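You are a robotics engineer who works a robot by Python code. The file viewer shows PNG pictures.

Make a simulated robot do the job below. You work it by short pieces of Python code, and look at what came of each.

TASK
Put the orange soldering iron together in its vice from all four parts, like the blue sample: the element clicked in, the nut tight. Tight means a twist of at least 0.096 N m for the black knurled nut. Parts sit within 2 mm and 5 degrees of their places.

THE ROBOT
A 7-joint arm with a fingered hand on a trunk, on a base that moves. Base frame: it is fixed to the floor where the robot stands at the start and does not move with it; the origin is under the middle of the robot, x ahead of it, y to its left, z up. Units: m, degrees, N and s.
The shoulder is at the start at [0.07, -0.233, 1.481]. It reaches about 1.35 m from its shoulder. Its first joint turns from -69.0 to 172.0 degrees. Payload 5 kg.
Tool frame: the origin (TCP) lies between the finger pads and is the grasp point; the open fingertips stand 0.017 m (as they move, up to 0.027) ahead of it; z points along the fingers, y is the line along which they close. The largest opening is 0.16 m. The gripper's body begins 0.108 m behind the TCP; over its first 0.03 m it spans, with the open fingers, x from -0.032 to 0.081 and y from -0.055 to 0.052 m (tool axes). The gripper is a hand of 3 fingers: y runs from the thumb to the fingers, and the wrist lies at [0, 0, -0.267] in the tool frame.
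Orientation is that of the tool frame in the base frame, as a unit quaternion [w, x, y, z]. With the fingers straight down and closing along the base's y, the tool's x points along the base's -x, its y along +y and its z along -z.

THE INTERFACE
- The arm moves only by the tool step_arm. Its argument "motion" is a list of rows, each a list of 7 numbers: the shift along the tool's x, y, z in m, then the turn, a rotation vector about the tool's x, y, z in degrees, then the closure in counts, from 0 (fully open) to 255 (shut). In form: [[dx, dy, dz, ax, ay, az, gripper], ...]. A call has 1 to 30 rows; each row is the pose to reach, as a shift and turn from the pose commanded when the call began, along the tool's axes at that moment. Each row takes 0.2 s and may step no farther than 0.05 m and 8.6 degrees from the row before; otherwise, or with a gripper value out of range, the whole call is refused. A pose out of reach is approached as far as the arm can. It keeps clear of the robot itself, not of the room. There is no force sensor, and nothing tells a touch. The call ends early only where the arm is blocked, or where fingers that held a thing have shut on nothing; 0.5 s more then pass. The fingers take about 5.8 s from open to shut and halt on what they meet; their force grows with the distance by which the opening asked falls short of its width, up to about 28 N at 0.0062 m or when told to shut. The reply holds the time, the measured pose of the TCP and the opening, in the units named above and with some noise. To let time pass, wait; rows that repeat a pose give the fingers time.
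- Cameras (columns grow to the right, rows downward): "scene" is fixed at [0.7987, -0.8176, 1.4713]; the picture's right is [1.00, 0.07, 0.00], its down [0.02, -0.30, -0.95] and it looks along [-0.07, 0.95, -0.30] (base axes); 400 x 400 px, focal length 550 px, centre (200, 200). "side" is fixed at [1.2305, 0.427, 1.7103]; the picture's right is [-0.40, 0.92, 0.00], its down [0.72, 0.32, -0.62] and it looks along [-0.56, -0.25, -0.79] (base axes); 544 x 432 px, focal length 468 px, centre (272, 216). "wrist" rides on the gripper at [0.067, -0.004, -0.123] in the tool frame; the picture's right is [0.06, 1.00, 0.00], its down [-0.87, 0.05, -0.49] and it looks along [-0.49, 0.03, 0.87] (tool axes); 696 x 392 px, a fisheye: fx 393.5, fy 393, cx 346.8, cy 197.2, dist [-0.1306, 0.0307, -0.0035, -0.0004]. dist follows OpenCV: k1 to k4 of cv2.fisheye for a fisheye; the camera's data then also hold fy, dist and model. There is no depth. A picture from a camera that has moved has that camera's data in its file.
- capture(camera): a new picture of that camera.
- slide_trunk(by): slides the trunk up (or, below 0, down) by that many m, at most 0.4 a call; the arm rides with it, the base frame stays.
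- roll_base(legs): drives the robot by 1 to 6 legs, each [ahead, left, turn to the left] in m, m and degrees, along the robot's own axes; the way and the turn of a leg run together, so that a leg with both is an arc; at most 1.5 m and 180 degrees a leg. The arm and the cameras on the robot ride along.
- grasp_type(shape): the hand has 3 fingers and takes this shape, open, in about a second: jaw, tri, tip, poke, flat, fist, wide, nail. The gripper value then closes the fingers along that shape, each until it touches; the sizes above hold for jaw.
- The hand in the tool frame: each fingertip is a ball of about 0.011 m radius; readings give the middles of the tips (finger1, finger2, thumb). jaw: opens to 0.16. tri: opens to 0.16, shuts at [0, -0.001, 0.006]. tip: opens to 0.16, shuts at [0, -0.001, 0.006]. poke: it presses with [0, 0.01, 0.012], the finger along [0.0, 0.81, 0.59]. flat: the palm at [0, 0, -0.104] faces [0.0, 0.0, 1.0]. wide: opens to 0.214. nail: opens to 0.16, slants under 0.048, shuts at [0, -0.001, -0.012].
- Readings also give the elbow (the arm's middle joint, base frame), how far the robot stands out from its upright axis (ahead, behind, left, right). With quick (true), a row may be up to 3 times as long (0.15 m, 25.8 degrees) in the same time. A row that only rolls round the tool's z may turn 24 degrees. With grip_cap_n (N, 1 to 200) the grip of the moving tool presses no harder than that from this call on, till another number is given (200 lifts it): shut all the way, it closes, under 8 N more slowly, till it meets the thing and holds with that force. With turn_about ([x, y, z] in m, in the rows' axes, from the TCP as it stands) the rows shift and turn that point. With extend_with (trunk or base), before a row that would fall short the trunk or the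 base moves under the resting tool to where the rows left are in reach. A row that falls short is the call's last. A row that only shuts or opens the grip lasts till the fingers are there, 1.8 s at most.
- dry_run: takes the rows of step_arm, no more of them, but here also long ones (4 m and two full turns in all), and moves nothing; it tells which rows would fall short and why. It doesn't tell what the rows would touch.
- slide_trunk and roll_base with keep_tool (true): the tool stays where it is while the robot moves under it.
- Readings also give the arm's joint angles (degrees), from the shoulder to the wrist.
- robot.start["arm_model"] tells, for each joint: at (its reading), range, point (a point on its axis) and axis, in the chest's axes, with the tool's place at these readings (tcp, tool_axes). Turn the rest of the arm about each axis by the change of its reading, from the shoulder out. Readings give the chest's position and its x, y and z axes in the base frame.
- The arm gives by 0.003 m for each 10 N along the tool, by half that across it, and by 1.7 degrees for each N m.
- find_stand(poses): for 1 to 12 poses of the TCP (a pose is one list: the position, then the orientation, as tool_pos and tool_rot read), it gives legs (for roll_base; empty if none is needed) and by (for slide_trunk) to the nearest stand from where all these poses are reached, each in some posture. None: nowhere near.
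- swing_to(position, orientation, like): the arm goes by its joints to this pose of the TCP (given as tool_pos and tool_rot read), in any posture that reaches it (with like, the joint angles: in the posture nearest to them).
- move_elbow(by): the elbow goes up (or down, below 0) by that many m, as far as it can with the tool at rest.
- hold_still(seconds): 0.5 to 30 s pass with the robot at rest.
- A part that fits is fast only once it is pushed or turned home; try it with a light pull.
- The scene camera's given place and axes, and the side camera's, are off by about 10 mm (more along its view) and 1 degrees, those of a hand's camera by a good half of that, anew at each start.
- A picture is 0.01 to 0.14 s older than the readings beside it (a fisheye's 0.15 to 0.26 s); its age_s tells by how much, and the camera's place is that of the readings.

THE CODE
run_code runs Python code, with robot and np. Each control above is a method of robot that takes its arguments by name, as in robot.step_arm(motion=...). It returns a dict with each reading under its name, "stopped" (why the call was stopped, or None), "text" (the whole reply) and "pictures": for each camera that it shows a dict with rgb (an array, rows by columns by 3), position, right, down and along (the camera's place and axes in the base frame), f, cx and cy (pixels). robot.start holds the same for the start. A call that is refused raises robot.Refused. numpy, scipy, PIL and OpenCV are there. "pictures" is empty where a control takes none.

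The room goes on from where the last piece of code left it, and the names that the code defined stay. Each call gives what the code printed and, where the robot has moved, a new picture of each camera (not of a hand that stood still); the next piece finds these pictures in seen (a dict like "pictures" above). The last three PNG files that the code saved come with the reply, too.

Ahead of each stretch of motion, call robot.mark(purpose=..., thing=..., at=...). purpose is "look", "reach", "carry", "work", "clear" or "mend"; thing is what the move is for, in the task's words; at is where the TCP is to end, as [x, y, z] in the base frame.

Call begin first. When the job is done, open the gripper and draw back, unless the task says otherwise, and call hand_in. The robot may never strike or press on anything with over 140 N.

Request:
begin()

```text
The code runs in /workdir/runs/start0.
time_s: 0.0
tool_pos: [0.4304, 0.2153, 1.1954]
tool_rot: [-0.001, 0.0, 1.0, 0.0]
width: 0.1599
shape: jaw
fingertips: [[0.0154, 0.0903, 0.0069], [-0.015, 0.0897, 0.0067], [0.0001, -0.0913, 0.0054]]
joint angles: [107.2, -3.3, -93.6, 121.8, -77.1, 12.0, 125.9]
elbow: [0.6023, -0.1638, 1.6421]
trunk travel left (down, up): [-0.871, 0.069]
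robot x, y, heading: [0.0027, 0.0011, -0.0]
stands out: [0.708, 0.28, 0.317, 0.307]
chest position: [0.0066, -0.0014, 1.4803]
chest axes: [[1.0, 0.0, -0.0042], [0.0, 1.0, 0.0008], [0.0042, -0.0008, 1.0]]
at 0 s; pictures: scene, wrist, side
```

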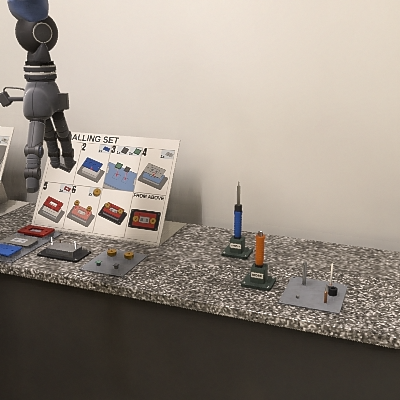

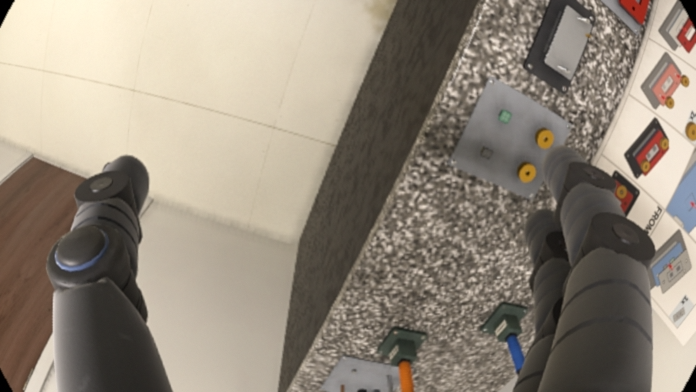

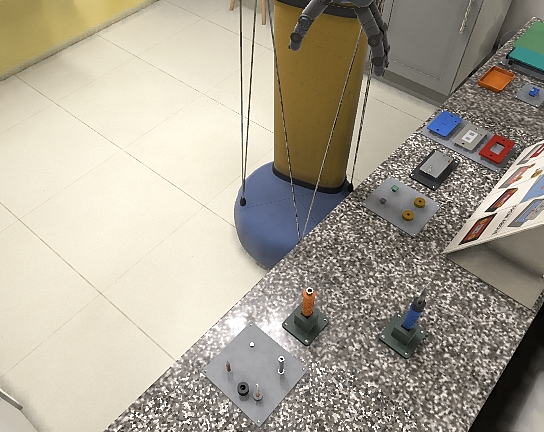

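```python
import numpy as np, cv2
from PIL import Image
print(robot.start.keys())
print(robot.start['text'])
print(robot.start['arm_model'])
P=robot.start['pictures']
for k,v in P.items():
    print(k,{a:(b if a!='rgb' else b.shape) for a,b in v.items()})
def crop(p,x0,y0,x1,y1,s,name):
    im=p['rgb'] if isinstance(p,dict) else p
    c=im[y0:y1,x0:x1]
    c=cv2.resize(c,None,fx=s,fy=s,interpolation=cv2.INTER_CUBIC)
    Image.fromarray(c).save(name)
crop(P['scene'],210,170,360,320,7,'a.png')
crop(P['side'],195,270,445,430,5,'b.png')
```

```text
dict_keys(['stopped', 'text', 'time_s', 'tool_pos', 'tool_rot', 'width', 'shape', 'fingertips', 'joint angles', 'elbow', 'trunk travel left (down, up)', 'robot x, y, heading', 'stands out', 'chest position', 'chest axes', 'pictures', 'arm_model'])
time_s: 0.0
tool_pos: [0.4304, 0.2153, 1.1954]
tool_rot: [-0.001, 0.0, 1.0, 0.0]
width: 0.1599
shape: jaw
fingertips: [[0.0154, 0.0903, 0.0069], [-0.015, 0.0897, 0.0067], [0.0001, -0.0913, 0.0054]]
joint angles: [107.2, -3.3, -93.6, 121.8, -77.1, 12.0, 125.9]
elbow: [0.6023, -0.1638, 1.6421]
trunk travel left (down, up): [-0.871, 0.069]
robot x, y, heading: [0.0027, 0.0011, -0.0]
stands out: [0.708, 0.28, 0.317, 0.307]
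chest position: [0.0066, -0.0014, 1.4803]
chest axes: [[1.0, 0.0, -0.0042], [0.0, 1.0, 0.0008], [0.0042, -0.0008, 1.0]]
{'at': [107.18, -3.28, -93.57, 121.8, -77.08, 12.0, 125.93], 'range': [[-66.0, 170.0], [-23.0, 147.0], [-147.0, 147.0], [2.0, 144.0], [-84.0, 84.0], [-115.0, 115.0], [-172.0, 172.0]], 'point': [[0.0638, -0.144, 0.0009], [0.0638, -0.232, 0.001], [0.2243, -0.2223, 0.0513], [0.5975, -0.1621, 0.1659], [0.4014, 0.2058, 0.0792], [0.418, 0.2173, -0.0128], [0.4184, 0.2172, -0.0678]], 'axis': [[0.0, -1.0, 0.0008], [0.2993, -0.0008, -0.9542], [0.9526, 0.0575, 0.2988], [-0.3021, 0.063, 0.9512], [0.7907, 0.5738, 0.2132], [-0.5865, 0.81, -0.0049], [0.0072, -0.0008, -1.0]], 'slides': [False, False, False, False, False, False, False], 'tcp': [0.4199, 0.217, -0.2795], 'tool_axes': [[-1.0, 0.0004, -0.0072], [0.0004, 1.0, -0.0008], [0.0072, -0.0008, -1.0]]}
scene {'position': array([ 0.7987, -0.8176,  1.4713]), 'right': array([0.9975, 0.0702, 0.    ]), 'down': array([ 0.0211, -0.2994, -0.9539]), 'along': array([-0.067 ,  0.9515, -0.3001]), 'f': 549.5, 'cx': 200.0, 'cy': 200.0, 'age_s': 0.09, 'rgb': (400, 400, 3)}
wrist {'position': array([0.3625, 0.2095, 1.3202]), 'right': array([-6.010e-02,  9.982e-01,  4.000e-04]), 'down': array([0.8685, 0.0521, 0.493 ]), 'along': array([ 0.4921,  0.03  , -0.8701]), 'f': 393.5, 'cx': 346.8, 'cy': 197.2, 'fy': 393.0, 'dist': array([-0.1306,  0.0307, -0.0035, -0.0004]), 'model': 'fisheye', 'age_s': 0.189, 'rgb': (392, 696, 3)}
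side {'position': array([1.2305, 0.427 , 1.7103]), 'right': array([-0.4028,  0.9153,  0.    ]), 'down': array([ 0.7207,  0.3172, -0.6165]), 'along': array([-0.5642, -0.2483, -0.7874]), 'f': 467.9, 'cx': 272.0, 'cy': 216.0, 'age_s': 0.063, 'rgb': (432, 544, 3)}
at 0 s; pictures: a.png, b.png
```

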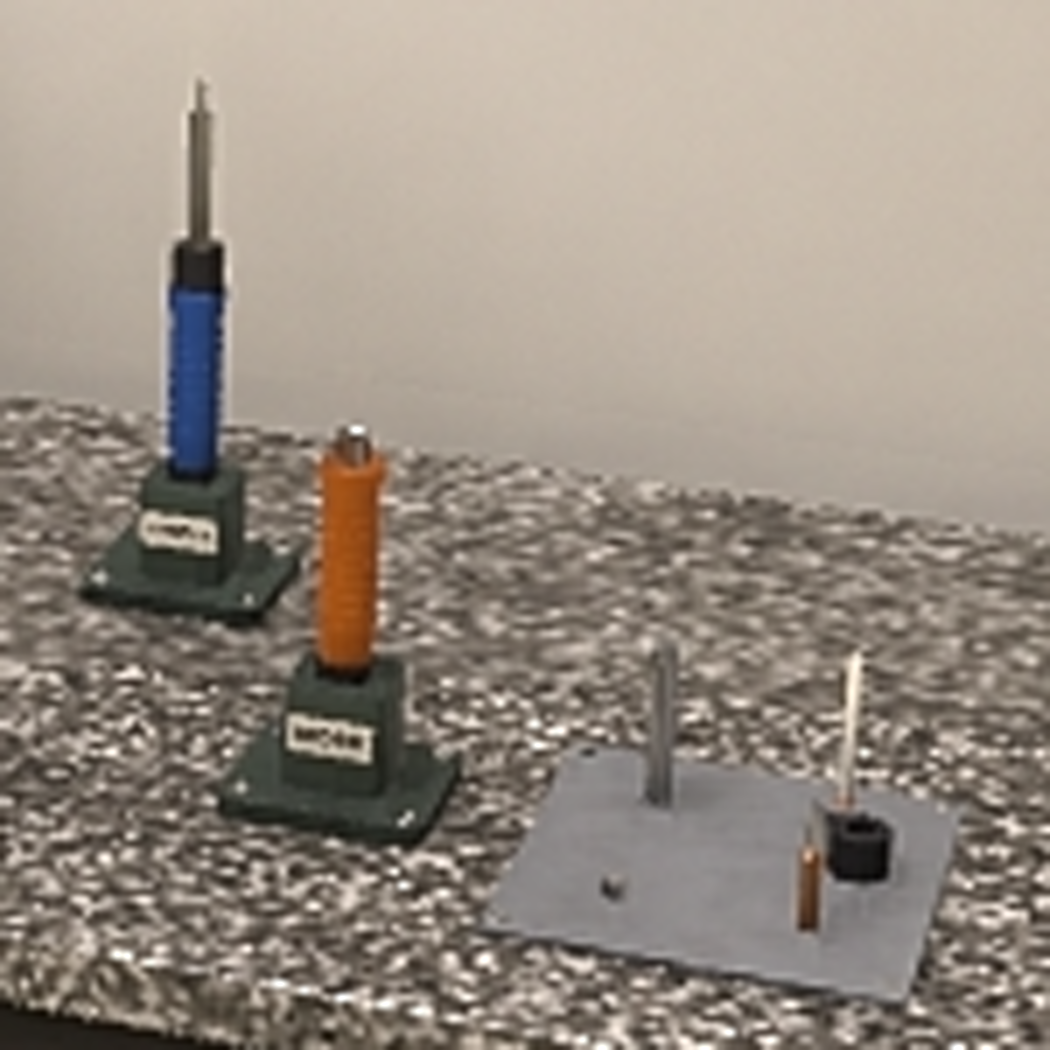

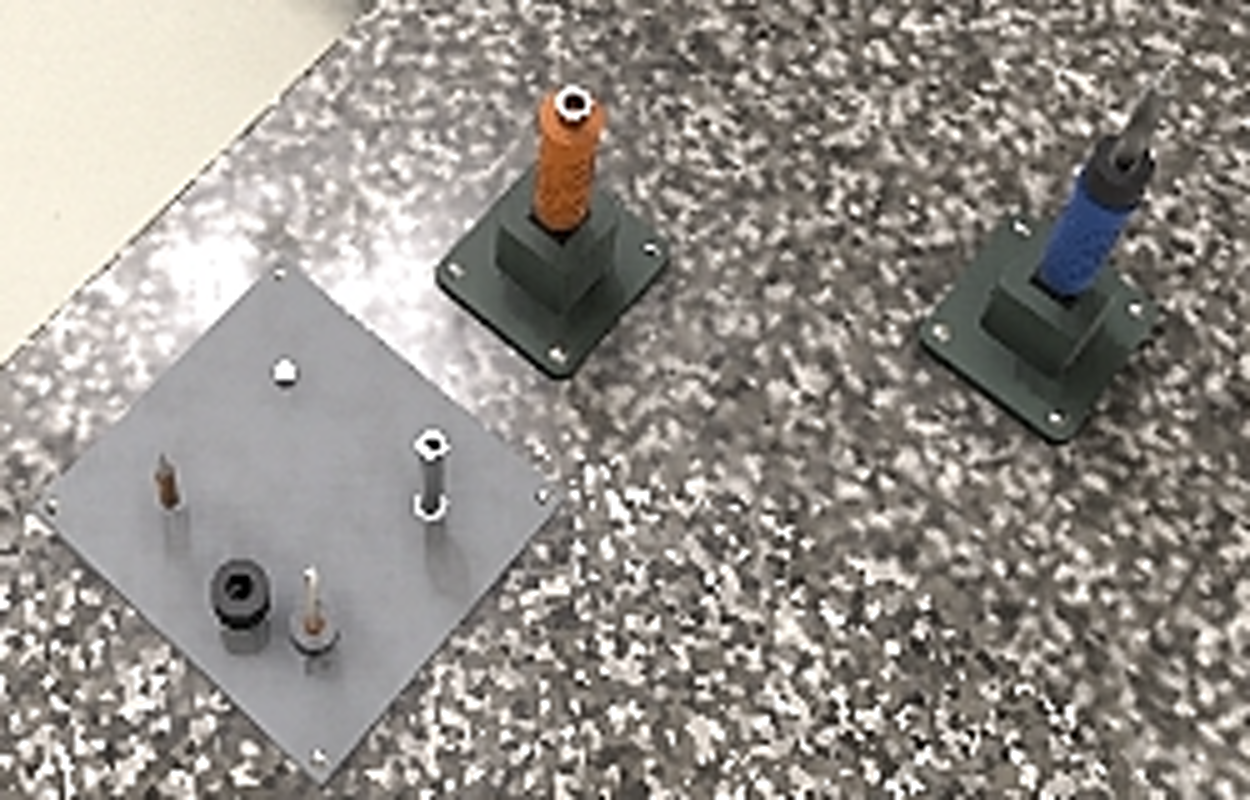

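```python
import time
def cap(cam):
    r=robot.capture(camera=cam)
    return r['pictures'][cam]
def capavg(cam,n=8):
    ps=[cap(cam) for i in range(n)]
    p=dict(ps[-1]); 
    st=np.stack([q['rgb'].astype(np.float32) for q in ps])
    p['rgbf']=st.mean(0); p['rgb']=np.clip(p['rgbf']+.5,0,255).astype(np.uint8)
    p['std']=st.std(0).mean()
    for k in ['position','right','down','along']:
        p[k]=np.mean([q[k] for q in ps],0)
    return p
t=time.time()
S0=capavg('scene',10); D0=capavg('side',10); W0=capavg('wrist',6)
print(time.time()-t,S0['std'],D0['std'],W0['std'])
print(robot.capture(camera='scene')['text'])
crop(S0,270,250,355,320,14,'a.png')
crop(D0,200,320,315,430,10,'b.png')
crop(W0,300,290,560,392,5,'c.png')
```

```text
7.2237913608551025 0.7063836 0.72667944 8.839329
taken
at 0 s; pictures: a.png, b.png, c.png
```

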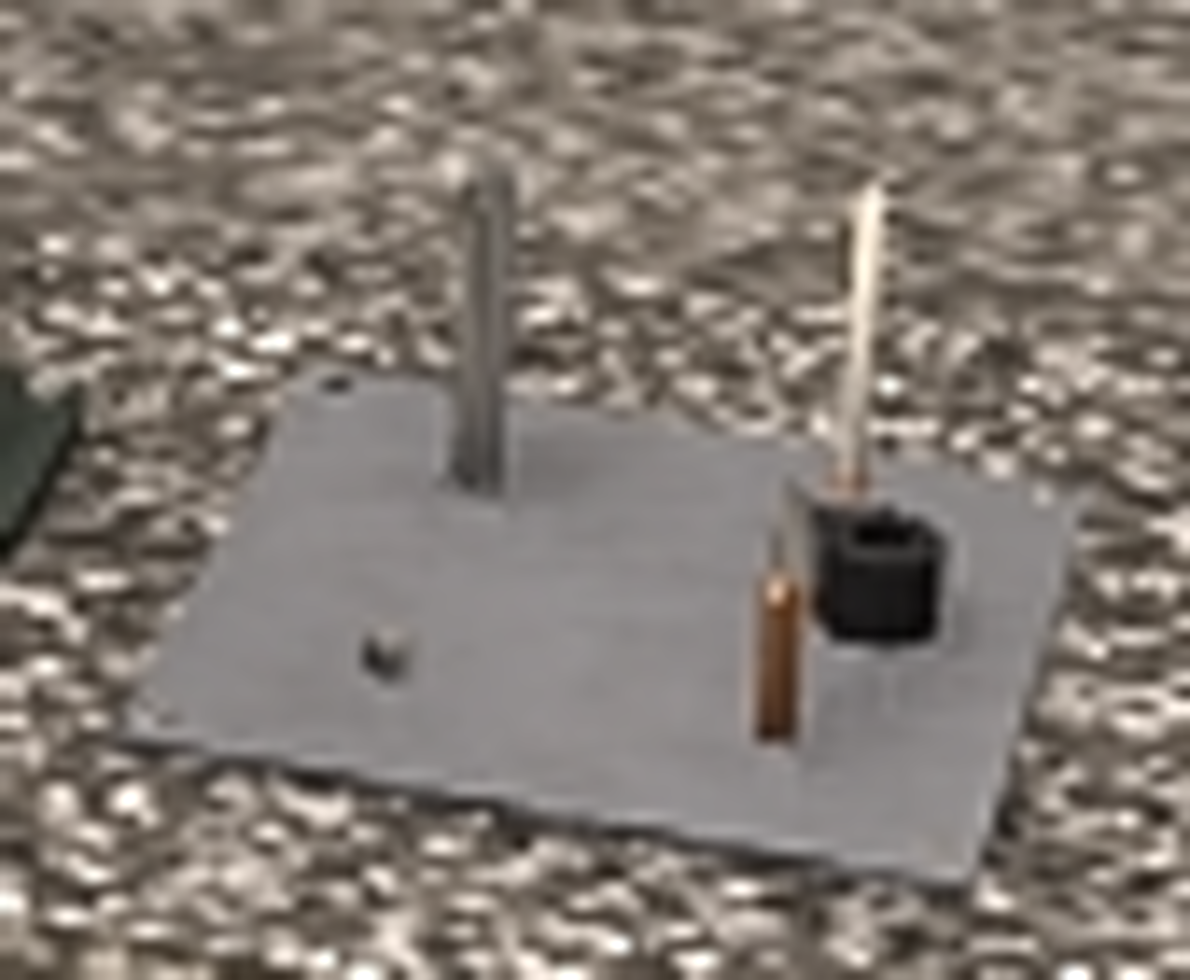

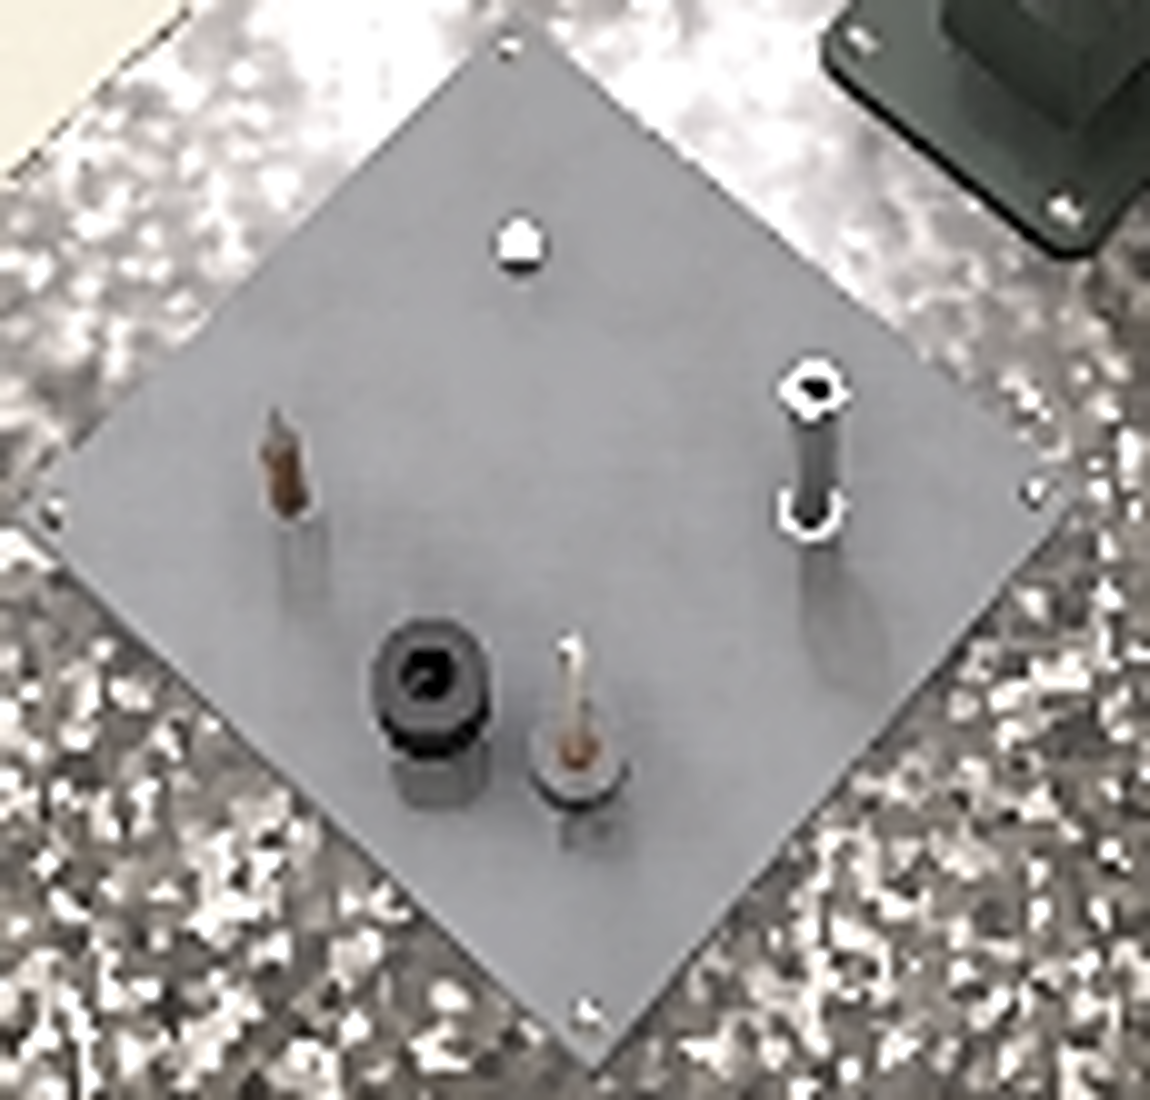

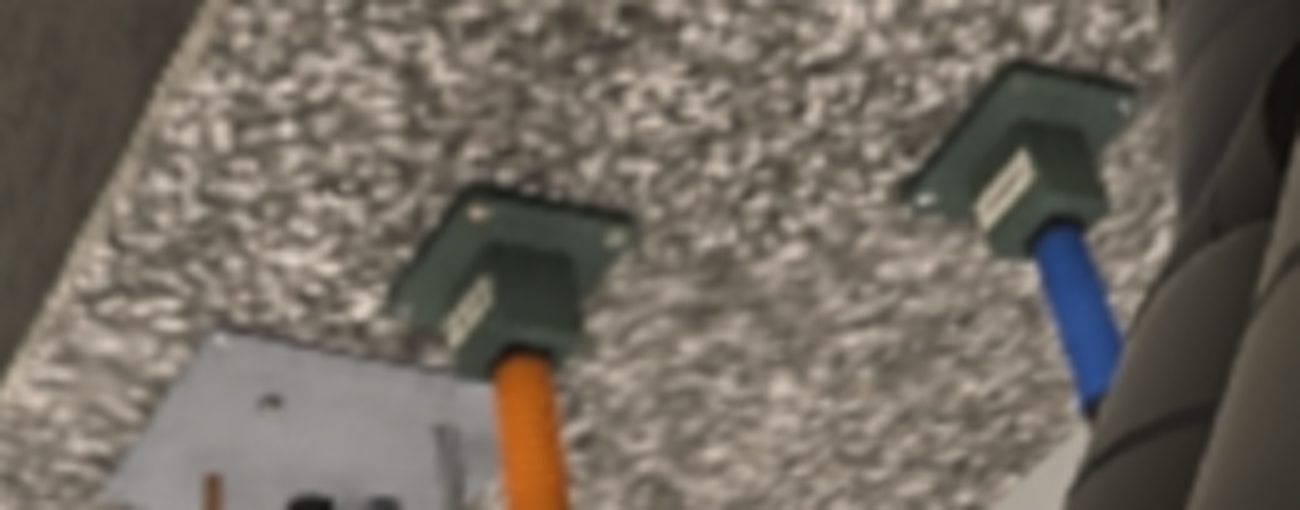

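```python
from scipy.spatial.transform import Rotation as Rot
from scipy.optimize import least_squares
np.set_printoptions(precision=4,suppress=True,linewidth=150)
def camR(p): 
    R=np.stack([p['right'],p['down'],p['along']],1)
    u,s,vt=np.linalg.svd(R); return u@vt
def ray_c(p,u,v):
    if p.get('model')=='fisheye':
        x=(u-p['cx'])/p['f']; y=(v-p['cy'])/p['fy']; td=np.hypot(x,y); k=p['dist']; th=td
        for i in range(30):
            th=th-(th*(1+k[0]*th**2+k[1]*th**4+k[2]*th**6+k[3]*th**8)-td)/(1+3*k[0]*th**2+5*k[1]*th**4+7*k[2]*th**6+9*k[3]*th**8)
        s=np.sin(th)/max(td,1e-12)
        return np.array([x*s,y*s,np.cos(th)])
    d=np.array([(u-p['cx'])/p['f'],(v-p['cy'])/p['f'],1]); return d/np.linalg.norm(d)
def ray(p,u,v): return np.array(p['position']),camR(p)@ray_c(p,u,v)
def proj_c(p,c):
    c=np.atleast_2d(c)
    if p.get('model')=='fisheye':
        r=np.hypot(c[:,0],c[:,1]); th=np.arctan2(r,c[:,2]); k=p['dist']
        td=th*(1+k[0]*th**2+k[1]*th**4+k[2]*th**6+k[3]*th**8); s=td/np.maximum(r,1e-12)
        o=np.stack([p['cx']+p['f']*c[:,0]*s,p['cy']+p['fy']*c[:,1]*s],1)
    else: o=np.stack([p['cx']+p['f']*c[:,0]/c[:,2],p['cy']+p['f']*c[:,1]/c[:,2]],1)
    return o
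def proj(p,X):
    X=np.array(X,float); o=proj_c(p,(np.atleast_2d(X)-p['position'])@camR(p))
    return o[0] if X.ndim==1 else o
def tri(rays):
    A=np.zeros((3,3));b=np.zeros(3)
    for o,d in rays:
        M=np.eye(3)-np.outer(d,d);A+=M;b+=M@o
    X=np.linalg.solve(A,b)
    return X,[round(float(np.linalg.norm(np.cross(X-o,d))),4) for o,d in rays]
def onz(p,u,v,z):
    o,d=ray(p,u,v); return o+d*(z-o[2])/d[2]
sc=lambda x,y:(270+x/14,250+y/14)
sd=lambda x,y:(200+x/10,320+y/10)
sc7=lambda x,y:(210+x/7,170+y/7)
sd5=lambda x,y:(195+x/5,270+y/5)
wr=lambda x,y:(300+x/5,290+y/5)
pts={'stud':(sc(388,648),sd(520,243),wr(270,403)),
'sleeve_top':(sc(490,170),sd(815,389),None),
'sleeve_bot':(sc(478,483),sd(810,512),wr(445,428)),
'el_top':(sc(873,187),sd(570,648),None),
'el_bot':(sc(848,497),sd(579,756),None),
'nut_top':(sc(882,530),sd(430,675),None),
'tip_bot':(sc(775,738),sd(291,503),wr(212,478)),
'tip_top':(sc(783,530),sd(275,410),None),
'matA':(sc(112,728),sd(515,12),wr(220,330)),
'matB':(sc(968,882),sd(10,515),None),
'matC':(sc(1090,495),sd(593,1068),None),
'matD':(sc(308,365),sd(1075,495),None),
'htop':(sc7(355,432),sd5(573,102),None),
'stop':(sc7(201,77),sd5(1172,62),None),
'w1':(sc7(240,789),None,wr(477,211)),
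'w2':(sc7(405,819),sd5(455,269),wr(403,312)),
's2':(sc7(250,599),sd5(938,331),None),
's1':(sc7(100,578),sd5(1021,228),wr(1020,85)),
}
for k,v in pts.items():
    rs=[ray(p,*q) for p,q in zip((S0,D0,W0),v) if q]
    print(k,*tri(rs))
ws=[cap('wrist') for i in range(4)]
for w in ws: print(w['position'],w['along'],w['rgb'].mean(),w['age_s'])
crop(np.hstack([w['rgb'][290:392,300:450] for w in ws[:2]]),0,0,300,102,4,'a.png')
```

```text
stud [0.9382 0.2592 0.9198] [0.0047, 0.0038, 0.0034]
sleeve_top [0.9579 0.3269 0.968 ] [0.0045, 0.0045]
sleeve_bot [0.9599 0.3251 0.9163] [0.0054, 0.004, 0.0033]
el_top [1.0145 0.3091 0.9752] [0.0039, 0.0039]
el_bot [1.0145 0.3092 0.9215] [0.0039, 0.0039]
nut_top [1.0148 0.2824 0.9293] [0.0037, 0.0037]
tip_bot [0.9952 0.242  0.9173] [0.0057, 0.0042, 0.0048]
tip_top [0.9919 0.243  0.9483] [0.003, 0.003]
matA [0.8961 0.2387 0.9159] [0.006, 0.0044, 0.0039]
matB [1.0153 0.2014 0.9131] [0.0034, 0.0034]
matC [1.0563 0.3304 0.9133] [0.0032, 0.0032]
matD [0.9362 0.368  0.9131] [0.0054, 0.0054]
htop [0.8573 0.3329 1.0349] [0.0049, 0.0049]
stop [0.8076 0.5012 1.1028] [0.0067, 0.0067]
w1 [0.8205 0.3121 0.9239] [0.0024, 0.0024]
w2 [0.8775 0.299  0.9203] [0.006, 0.0045, 0.0041]
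s2 [0.828  0.4696 0.9181] [0.0047, 0.0047]
s1 [0.7753 0.487  0.9184] [0.0062, 0.0059, 0.0021]
[0.3625 0.2095 1.3202] [ 0.4921  0.03   -0.8701] 129.82841211197123 0.189
[0.3625 0.2095 1.3202] [ 0.4921  0.03   -0.8701] 133.69842247243724 0.189
[0.3625 0.2095 1.3202] [ 0.4921  0.03   -0.8701] 136.54039970873407 0.189
[0.3625 0.2095 1.3202] [ 0.4921  0.03   -0.8701] 150.5967090859332 0.189
at 0 s; pictures: a.png
```

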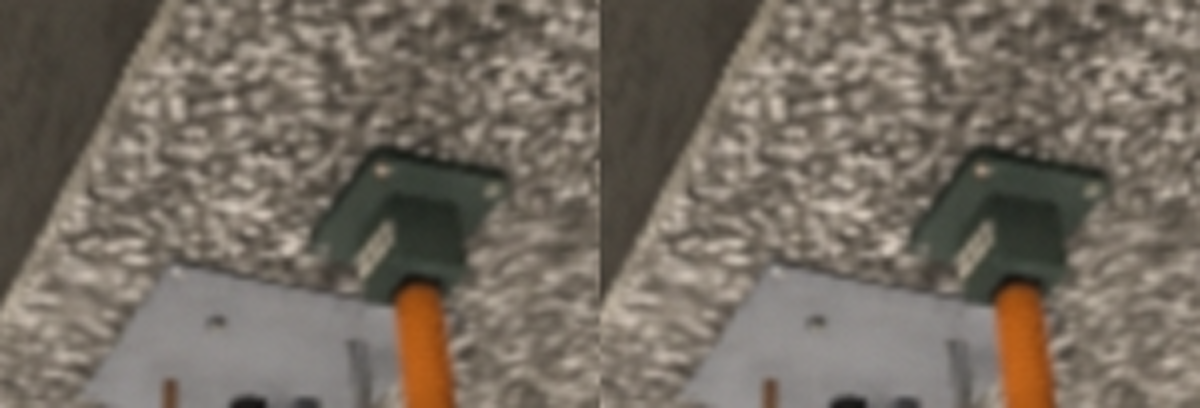

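```python
crop(S0,0,50,110,210,7,'a.png')
crop(D0,270,0,410,100,8,'b.png')
a=cv2.resize(S0['rgb'][175:265,222:272],None,fx=12,fy=12,interpolation=cv2.INTER_CUBIC)
b=cv2.resize(D0['rgb'][275:365,385:440],None,fx=12,fy=12,interpolation=cv2.INTER_CUBIC)
Image.fromarray(np.hstack([a,b])).save('c.png')
for q in [(102,431),(195,342),(268,272),(365,178),(500,50)]:
    print(onz(D0,*q,0.911))
for q in [(0,268),(399,344)]:
    print(onz(S0,*q,0.911))
q0=[0,0,1,0]
r=robot.find_stand(poses=[[1.0145,0.309,0.96]+q0,[0.995,0.242,0.935]+q0,[0.857,0.333,1.05]+q0,[0.857,0.333,1.2]+q0,[1.0145,0.309,1.15]+q0])
print(r['text'])
```

```text
[1.1658 0.1022 0.911 ]
[0.9757 0.1642 0.911 ]
[0.7901 0.2245 0.911 ]
[0.4686 0.3271 0.911 ]
[-0.1978  0.5467  0.911 ]
[0.226  0.3735 0.911 ]
[1.1041 0.0976 0.911 ]
legs: [[0.225, 0.075, 0.0]]
by: -0.1
at 0 s; pictures: scene, wrist, side, a.png, b.png, c.png
```

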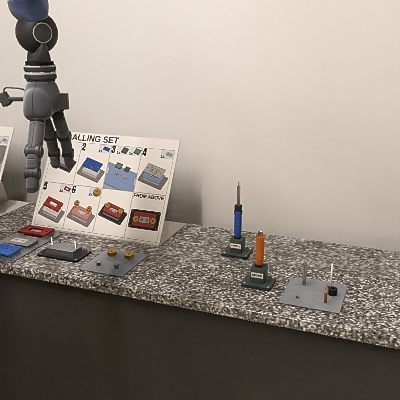

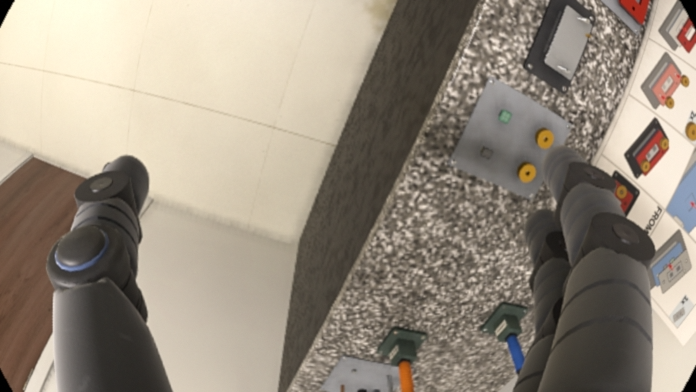

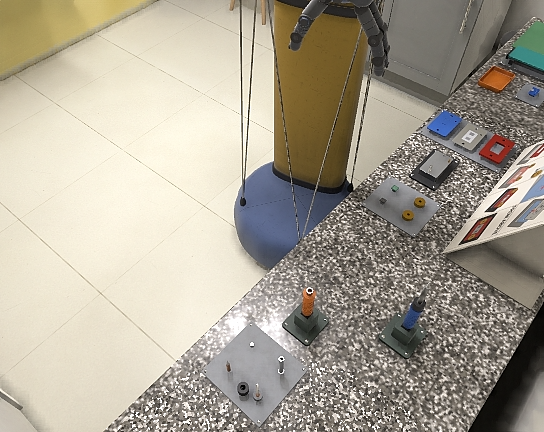

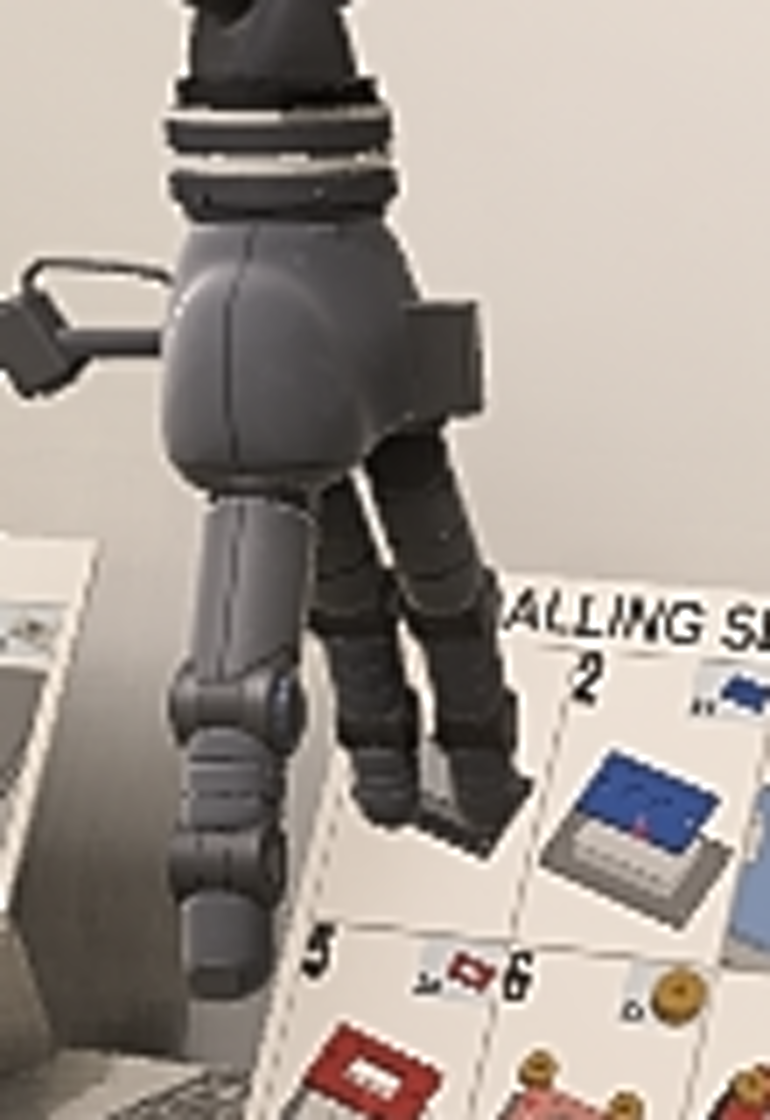

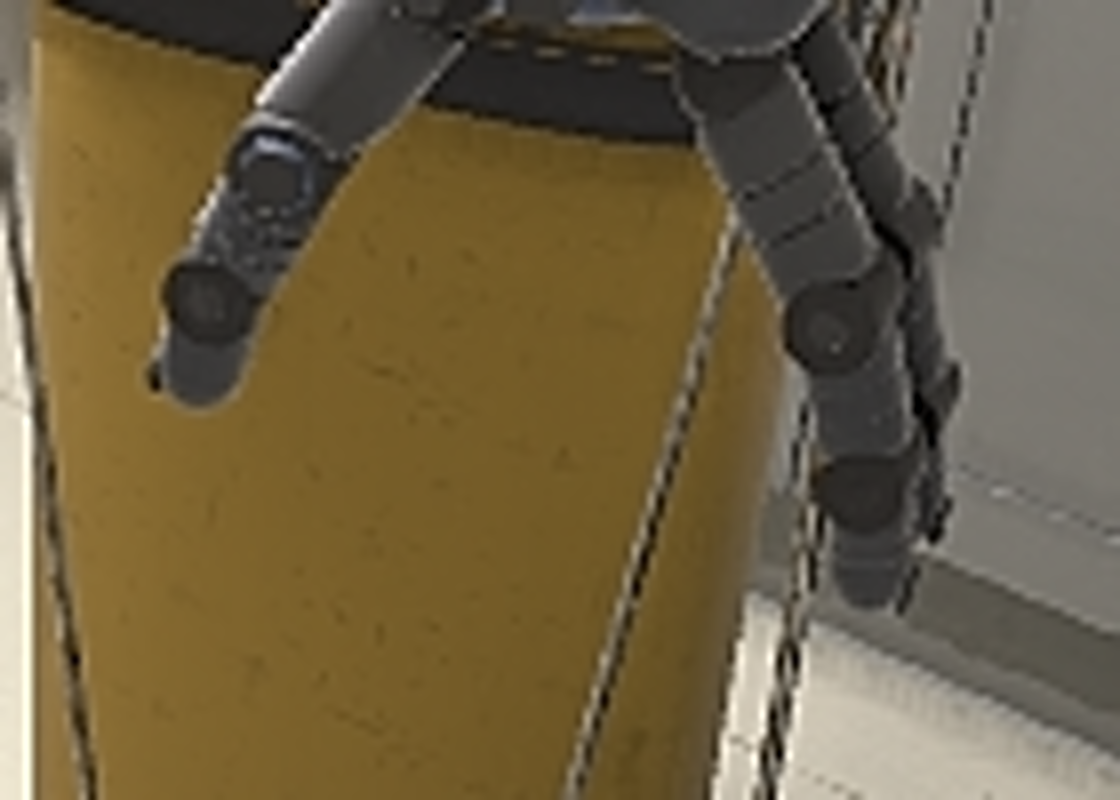

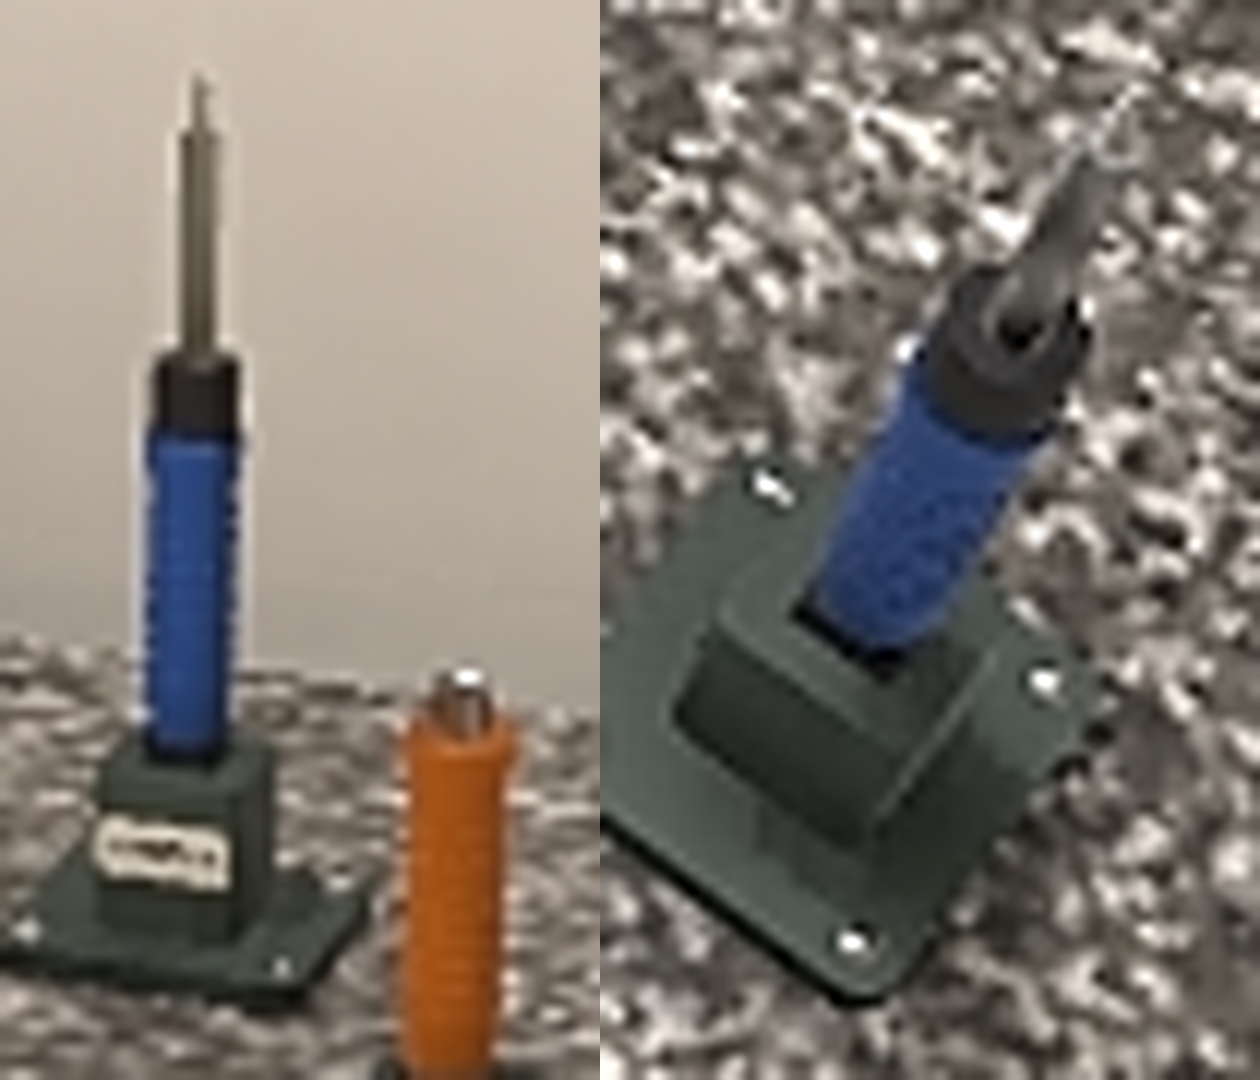

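```python
AM=robot.start['arm_model']
at=np.array(AM['at']); rng=np.array(AM['range']); apt=np.array(AM['point']); aax=np.array(AM['axis']); aax/=np.linalg.norm(aax,axis=1)[:,None]
def fk(q):
    R=np.eye(3);t=np.zeros(3);pts=[]
    for i in range(7):
        pts.append(R@apt[i]+t)
        Ri=Rot.from_rotvec(aax[i]*np.radians(q[i]-at[i])).as_matrix()
        t=t+R@(apt[i]-Ri@apt[i]);R=R@Ri
    return R@np.array(AM['tcp'])+t,R@np.array(AM['tool_axes']).T,pts
def Rz(a): return Rot.from_euler('z',a,degrees=True).as_matrix()
RD=np.diag([-1.,1,-1])
def Rdown(yaw): return Rz(yaw)@RD
def ik(p,R,q0):
    def f(q):
        a,b,_=fk(q)
        return np.r_[(a-p)*100,Rot.from_matrix(b.T@R).as_rotvec()*30,(q-q0)*np.array([1,1,1,1,1,1,0.1])*0.0005]
    s=least_squares(f,np.clip(q0,rng[:,0]+1,rng[:,1]-1),bounds=(rng[:,0],rng[:,1]))
    return s.x,np.abs(s.fun[:6]).max()
for (bx,by,h,dz) in [(0.5,-0.12,30,0),(0.55,-0.14,40,0),(0.55,-0.14,40,-0.1),(0.5,-0.12,50,-0.1),(0.45,-0.10,20,-0.1)]:
    print(bx,by,h,dz,'dist',0.455-0.307*bx-0.952*by,'hand',np.array([bx,by,0])+Rz(h)@[0.428,0.214,0])
    for p in [[1.0145,0.309,0.96],[0.995,0.242,0.93],[0.857,0.333,1.04],[0.857,0.333,1.16]]:
        pc=Rz(-h)@(np.array(p)-[bx,by,1.4803+dz])
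        q,e=ik(pc,Rdown(-h),at); print('   ',q.round(0),round(e,3),fk(q)[2][3].round(2))
```

```text
0.5 -0.12 30 0 dist 0.41574 hand [0.7637 0.2793 0.    ]
    [  91.    9. -111.   98.  -69.   -2.  119.] 0.0 [ 0.62 -0.28 -0.  ]
    [  89.   13. -113.  106.  -67.   -7.  122.] 0.0 [ 0.62 -0.33 -0.02]
    [  96.   -1. -107.  108.  -72.    1.  138.] 0.0 [ 0.62 -0.18  0.05]
    [104.   0. -99. 110. -76.  10. 140.] 0.0 [ 0.61 -0.2   0.13]
0.55 -0.14 40 0 dist 0.41943 hand [0.7403 0.299  0.    ]
    [  91.   16. -112.  105.  -69.   -4.  128.] 0.0 [ 0.61 -0.35 -0.  ]
    [  89.   19. -114.  113.  -67.  -10.  132.] 0.0 [ 0.61 -0.38 -0.02]
    [  96.    4. -107.  112.  -72.   -0.  147.] 0.0 [ 0.62 -0.23  0.05]
    [ 104.    5. -100.  115.  -77.    9.  149.] 0.0 [ 0.61 -0.25  0.13]
0.55 -0.14 40 -0.1 dist 0.41943 hand [0.7403 0.299  0.    ]
    [  97.   17. -107.  109.  -73.    2.  131.] 0.0 [ 0.61 -0.36  0.06]
    [  95.   21. -109.  118.  -72.   -3.  136.] 0.0 [ 0.6  -0.4   0.04]
    [ 102.    5. -101.  114.  -76.    7.  149.] 0.0 [ 0.61 -0.24  0.12]
    [110.   7. -94. 114. -80.  18. 149.] 0.0 [ 0.59 -0.26  0.19]
0.5 -0.12 50 -0.1 dist 0.41574 hand [0.6112 0.3454 0.    ]
    [  98.   34. -109.  114.  -74.    0.  130.] 0.0 [ 0.55 -0.51  0.06]
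    [  96.   38. -111.  122.  -73.   -5.  133.] 0.0 [ 0.53 -0.55  0.04]
    [ 103.   21. -103.  121.  -77.    6.  150.] 0.0 [ 0.59 -0.4   0.11]
    [110.  22. -96. 122. -82.  17. 150.] 0.0 [ 0.57 -0.41  0.18]
0.45 -0.1 20 -0.1 dist 0.41205 hand [0.779  0.2475 0.    ]
    [  97.    2. -107.   94.  -73.    6.  112.] 0.0 [ 0.62 -0.22  0.06]
    [  95.    8. -108.  103.  -72.    1.  115.] 0.0 [ 0.62 -0.27  0.04]
    [ 103.   -5. -100.  105.  -76.    9.  130.] 0.0 [ 0.61 -0.14  0.12]
    [110.  -4. -93. 105. -80.  18. 130.] 0.0 [ 0.59 -0.16  0.19]
at 0 s; pictures: none, as the robot has not moved
```

```python
LOG=[]
def show(r):
    print('t',r['time_s'],'pos',r['tool_pos'],'rot',r['tool_rot'],'w',r['width'],'stopped',r['stopped'])
    print(' tips',r['fingertips'],'q',r['joint angles'],'base',r['robot x, y, heading'])
robot.mark(purpose='reach',thing='element',at=[0.764,0.279,1.195])
r=robot.grasp_type(shape='tip'); show(r)
v=Rz(-15)@np.array([0.497,-0.121,0])/ (np.sin(np.radians(15))/np.radians(15))
r=robot.roll_base(legs=[[float(v[0]),float(v[1]),30.0]]); print(r['text'])
LAST=r
```

```text
t 0.9 pos [0.4306, 0.2152, 1.1956] rot [-0.001, 0.0, 1.0, 0.001] w 0.1599 stopped None
 tips [[0.0154, 0.0903, 0.0069], [-0.015, 0.0897, 0.0067], [0.0001, -0.0913, 0.0054]] q [107.2, -3.2, -93.6, 121.8, -77.1, 12.0, 125.9] base [0.0027, 0.0011, -0.0]
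time_s: 4.6
tool_pos: [0.7626, 0.2755, 1.1973]
tool_rot: [-0.001, -0.258, 0.966, 0.001]
width: 0.1599
shape: tip
fingertips: [[0.0154, 0.0903, 0.0069], [-0.015, 0.0897, 0.0067], [0.0001, -0.0913, 0.0054]]
joint angles: [107.2, -3.3, -93.5, 121.9, -77.1, 12.0, 126.0]
elbow: [1.1053, 0.0368, 1.6436]
trunk travel left (down, up): [-0.871, 0.069]
robot x, y, heading: [0.4996, -0.1274, 29.8]
stands out: [0.707, 0.28, 0.318, 0.307]
chest position: [0.5034, -0.1223, 1.4804]
chest axes: [[0.867, 0.4983, -0.0038], [-0.4983, 0.867, 0.0004], [0.0035, 0.0015, 1.0]]
at 5 s; pictures: scene, wrist, side
```

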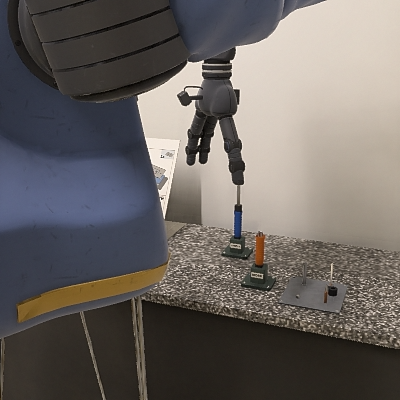

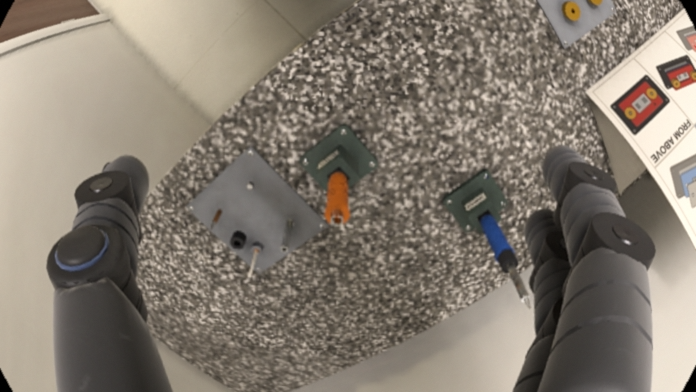

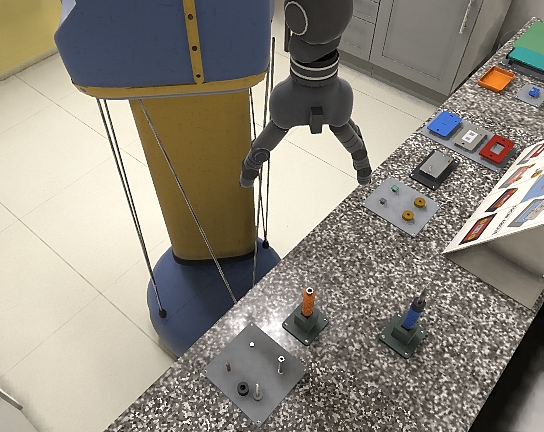

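```python
def quatR(q): return Rot.from_quat([q[1],q[2],q[3],q[0]]).as_matrix()
VIEWS={}
def capw(n=5):
    ps=[cap('wrist') for i in range(n)]
    p=dict(ps[-1]); st=np.stack([q['rgb'].astype(np.float32) for q in ps])
    p['rgbf']=st.mean(0); p['rgb']=np.clip(p['rgbf']+.5,0,255).astype(np.uint8)
    for k in ['position','right','down','along']: p[k]=np.mean([q[k] for q in ps],0)
    return p
def rec(name,n=5):
    VIEWS[name]=dict(r={k:v for k,v in LAST.items() if k!='pictures'},w=capw(n),s=capavg('scene',3),d=capavg('side',3),cmd=(CP.copy(),CR.copy()))
    return VIEWS[name]
VIEWS['0']=dict(r={k:v for k,v in robot.start.items() if k!='pictures'},w=W0,s=S0,d=D0)
CP=np.array(LAST['tool_pos']); CR=quatR(LAST['tool_rot']); CG=0
rec('1')
print(robot.capture(camera='wrist').keys())
def rows_to(poses,gs):
    rows=[]
    for (p,R),g in zip(poses,gs):
        rows.append([float(x) for x in np.r_[CR.T@(p-CP),np.degrees(Rot.from_matrix(CR.T@R).as_rotvec()),g]])
    return rows
def run(poses,gs,quiet=False,**kw):
    global CP,CR,CG,LAST
    rows=rows_to(poses,gs)
    r=robot.step_arm(motion=rows,**kw)
    LAST=r; LOG.append({k:v for k,v in r.items() if k!='pictures'})
    CP,CR=np.array(poses[-1][0],float),poses[-1][1].copy(); CG=gs[-1]
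    if r['stopped']: print('STOPPED',r['text'])
    if not quiet:
        show(r); print(' err mm',(np.array(r['tool_pos'])-CP)*1000,'deg',np.degrees(Rot.from_matrix(quatR(r['tool_rot'])@CR.T).as_rotvec()))
    return r
def ease(n):
    s=np.arange(1,n+1)/n
    return 0.5*s+0.5*(3*s**2-2*s**3) if n>2 else s
def line(p,R,n,p0=None,R0=None):
    p0=CP if p0 is None else p0; R0=CR if R0 is None else R0
    rv=Rot.from_matrix(R0.T@R).as_rotvec(); p=np.array(p,float)
    return [(p0+(p-p0)*s,R0@Rot.from_rotvec(rv*s).as_matrix()) for s in ease(n)]
def go(p,R=None,n=5,g=None,ramp=True,**kw):
    R=CR if R is None else R; g=CG if g is None else g
    gs=list(np.linspace(CG,g,n+1)[1:]) if ramp else [g]*n
    return run(line(p,R,n),gs,**kw)
robot.mark(purpose='reach',thing='element',at=[0.87,0.31,1.10])
go([0.87,0.31,1.10],Rdown(10),n=12,g=110)
v=rec('2')
crop(v['w'],150,100,550,392,3,'a.png')
```

```text
dict_keys(['stopped', 'text', 'taken', 'pictures'])
t 8.0 pos [0.8707, 0.3104, 1.1003] rot [-0.001, -0.088, 0.996, 0.0] w 0.0901 stopped None
 tips [[0.0144, 0.0555, 0.0059], [-0.0149, 0.0557, 0.0062], [0.0002, -0.0567, 0.0057]] q [106.8, -0.5, -109.4, 112.9, -65.8, 8.1, 132.0] base [0.4992, -0.1274, 29.8]
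 err mm [0.7 0.4 0.3] deg [-0.01    0.1142  0.0983]
at 8 s; pictures: scene, wrist, side, a.png
```

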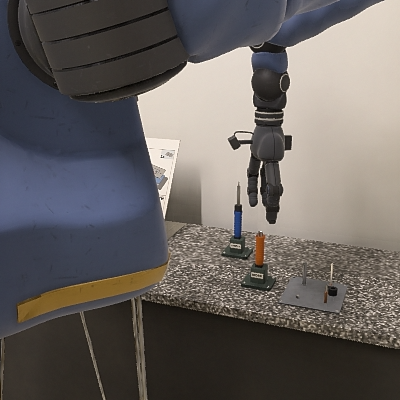

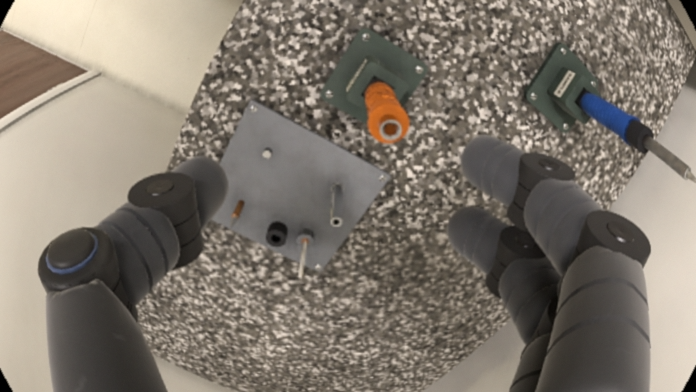

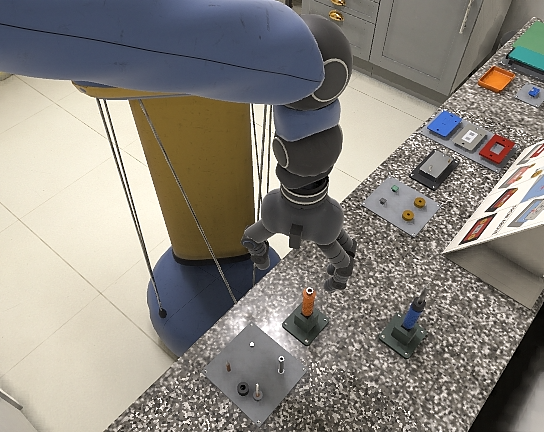

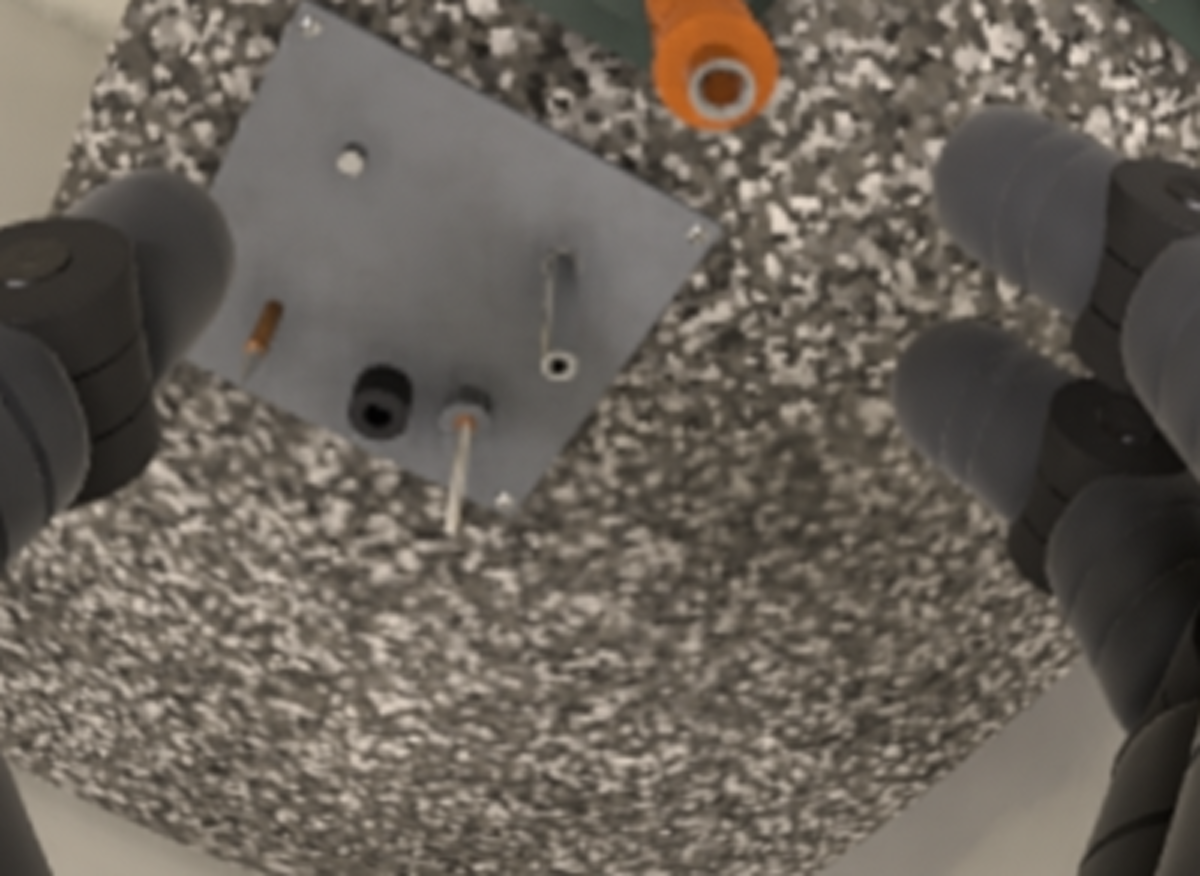

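```python
for k,v in VIEWS.items():
    w=v['w']; R=quatR(v['r']['tool_rot']); p=np.array(v['r']['tool_pos'])
    print(k,R.T@(w['position']-p),(R.T@camR(w)).T.ravel())
print([cap('wrist')['position'] for i in range(3)])
v=VIEWS['2']
crop(v['w'],215,135,365,290,7,'a.png')
crop(v['w'],345,70,435,160,10,'b.png')
crop(v['s'],215,90,315,240,7,'c.png')
```

```text
0 [ 0.0681 -0.0058 -0.1247] [ 0.0601  0.9982 -0.0003 -0.8675  0.0521 -0.4947 -0.4938  0.03    0.8691]
1 [ 0.0649 -0.0041 -0.1236] [ 0.064   0.998   0.0006 -0.8693  0.056  -0.4911 -0.4902  0.0309  0.8711]
2 [ 0.0669 -0.0047 -0.124 ] [ 0.0611  0.9981  0.0014 -0.8694  0.0539 -0.4912 -0.4904  0.0288  0.871 ]
[array([0.8059, 0.2941, 1.2244]), array([0.8059, 0.2941, 1.2244]), array([0.8059, 0.2941, 1.2244])]
at 8 s; pictures: a.png, b.png, c.png
```

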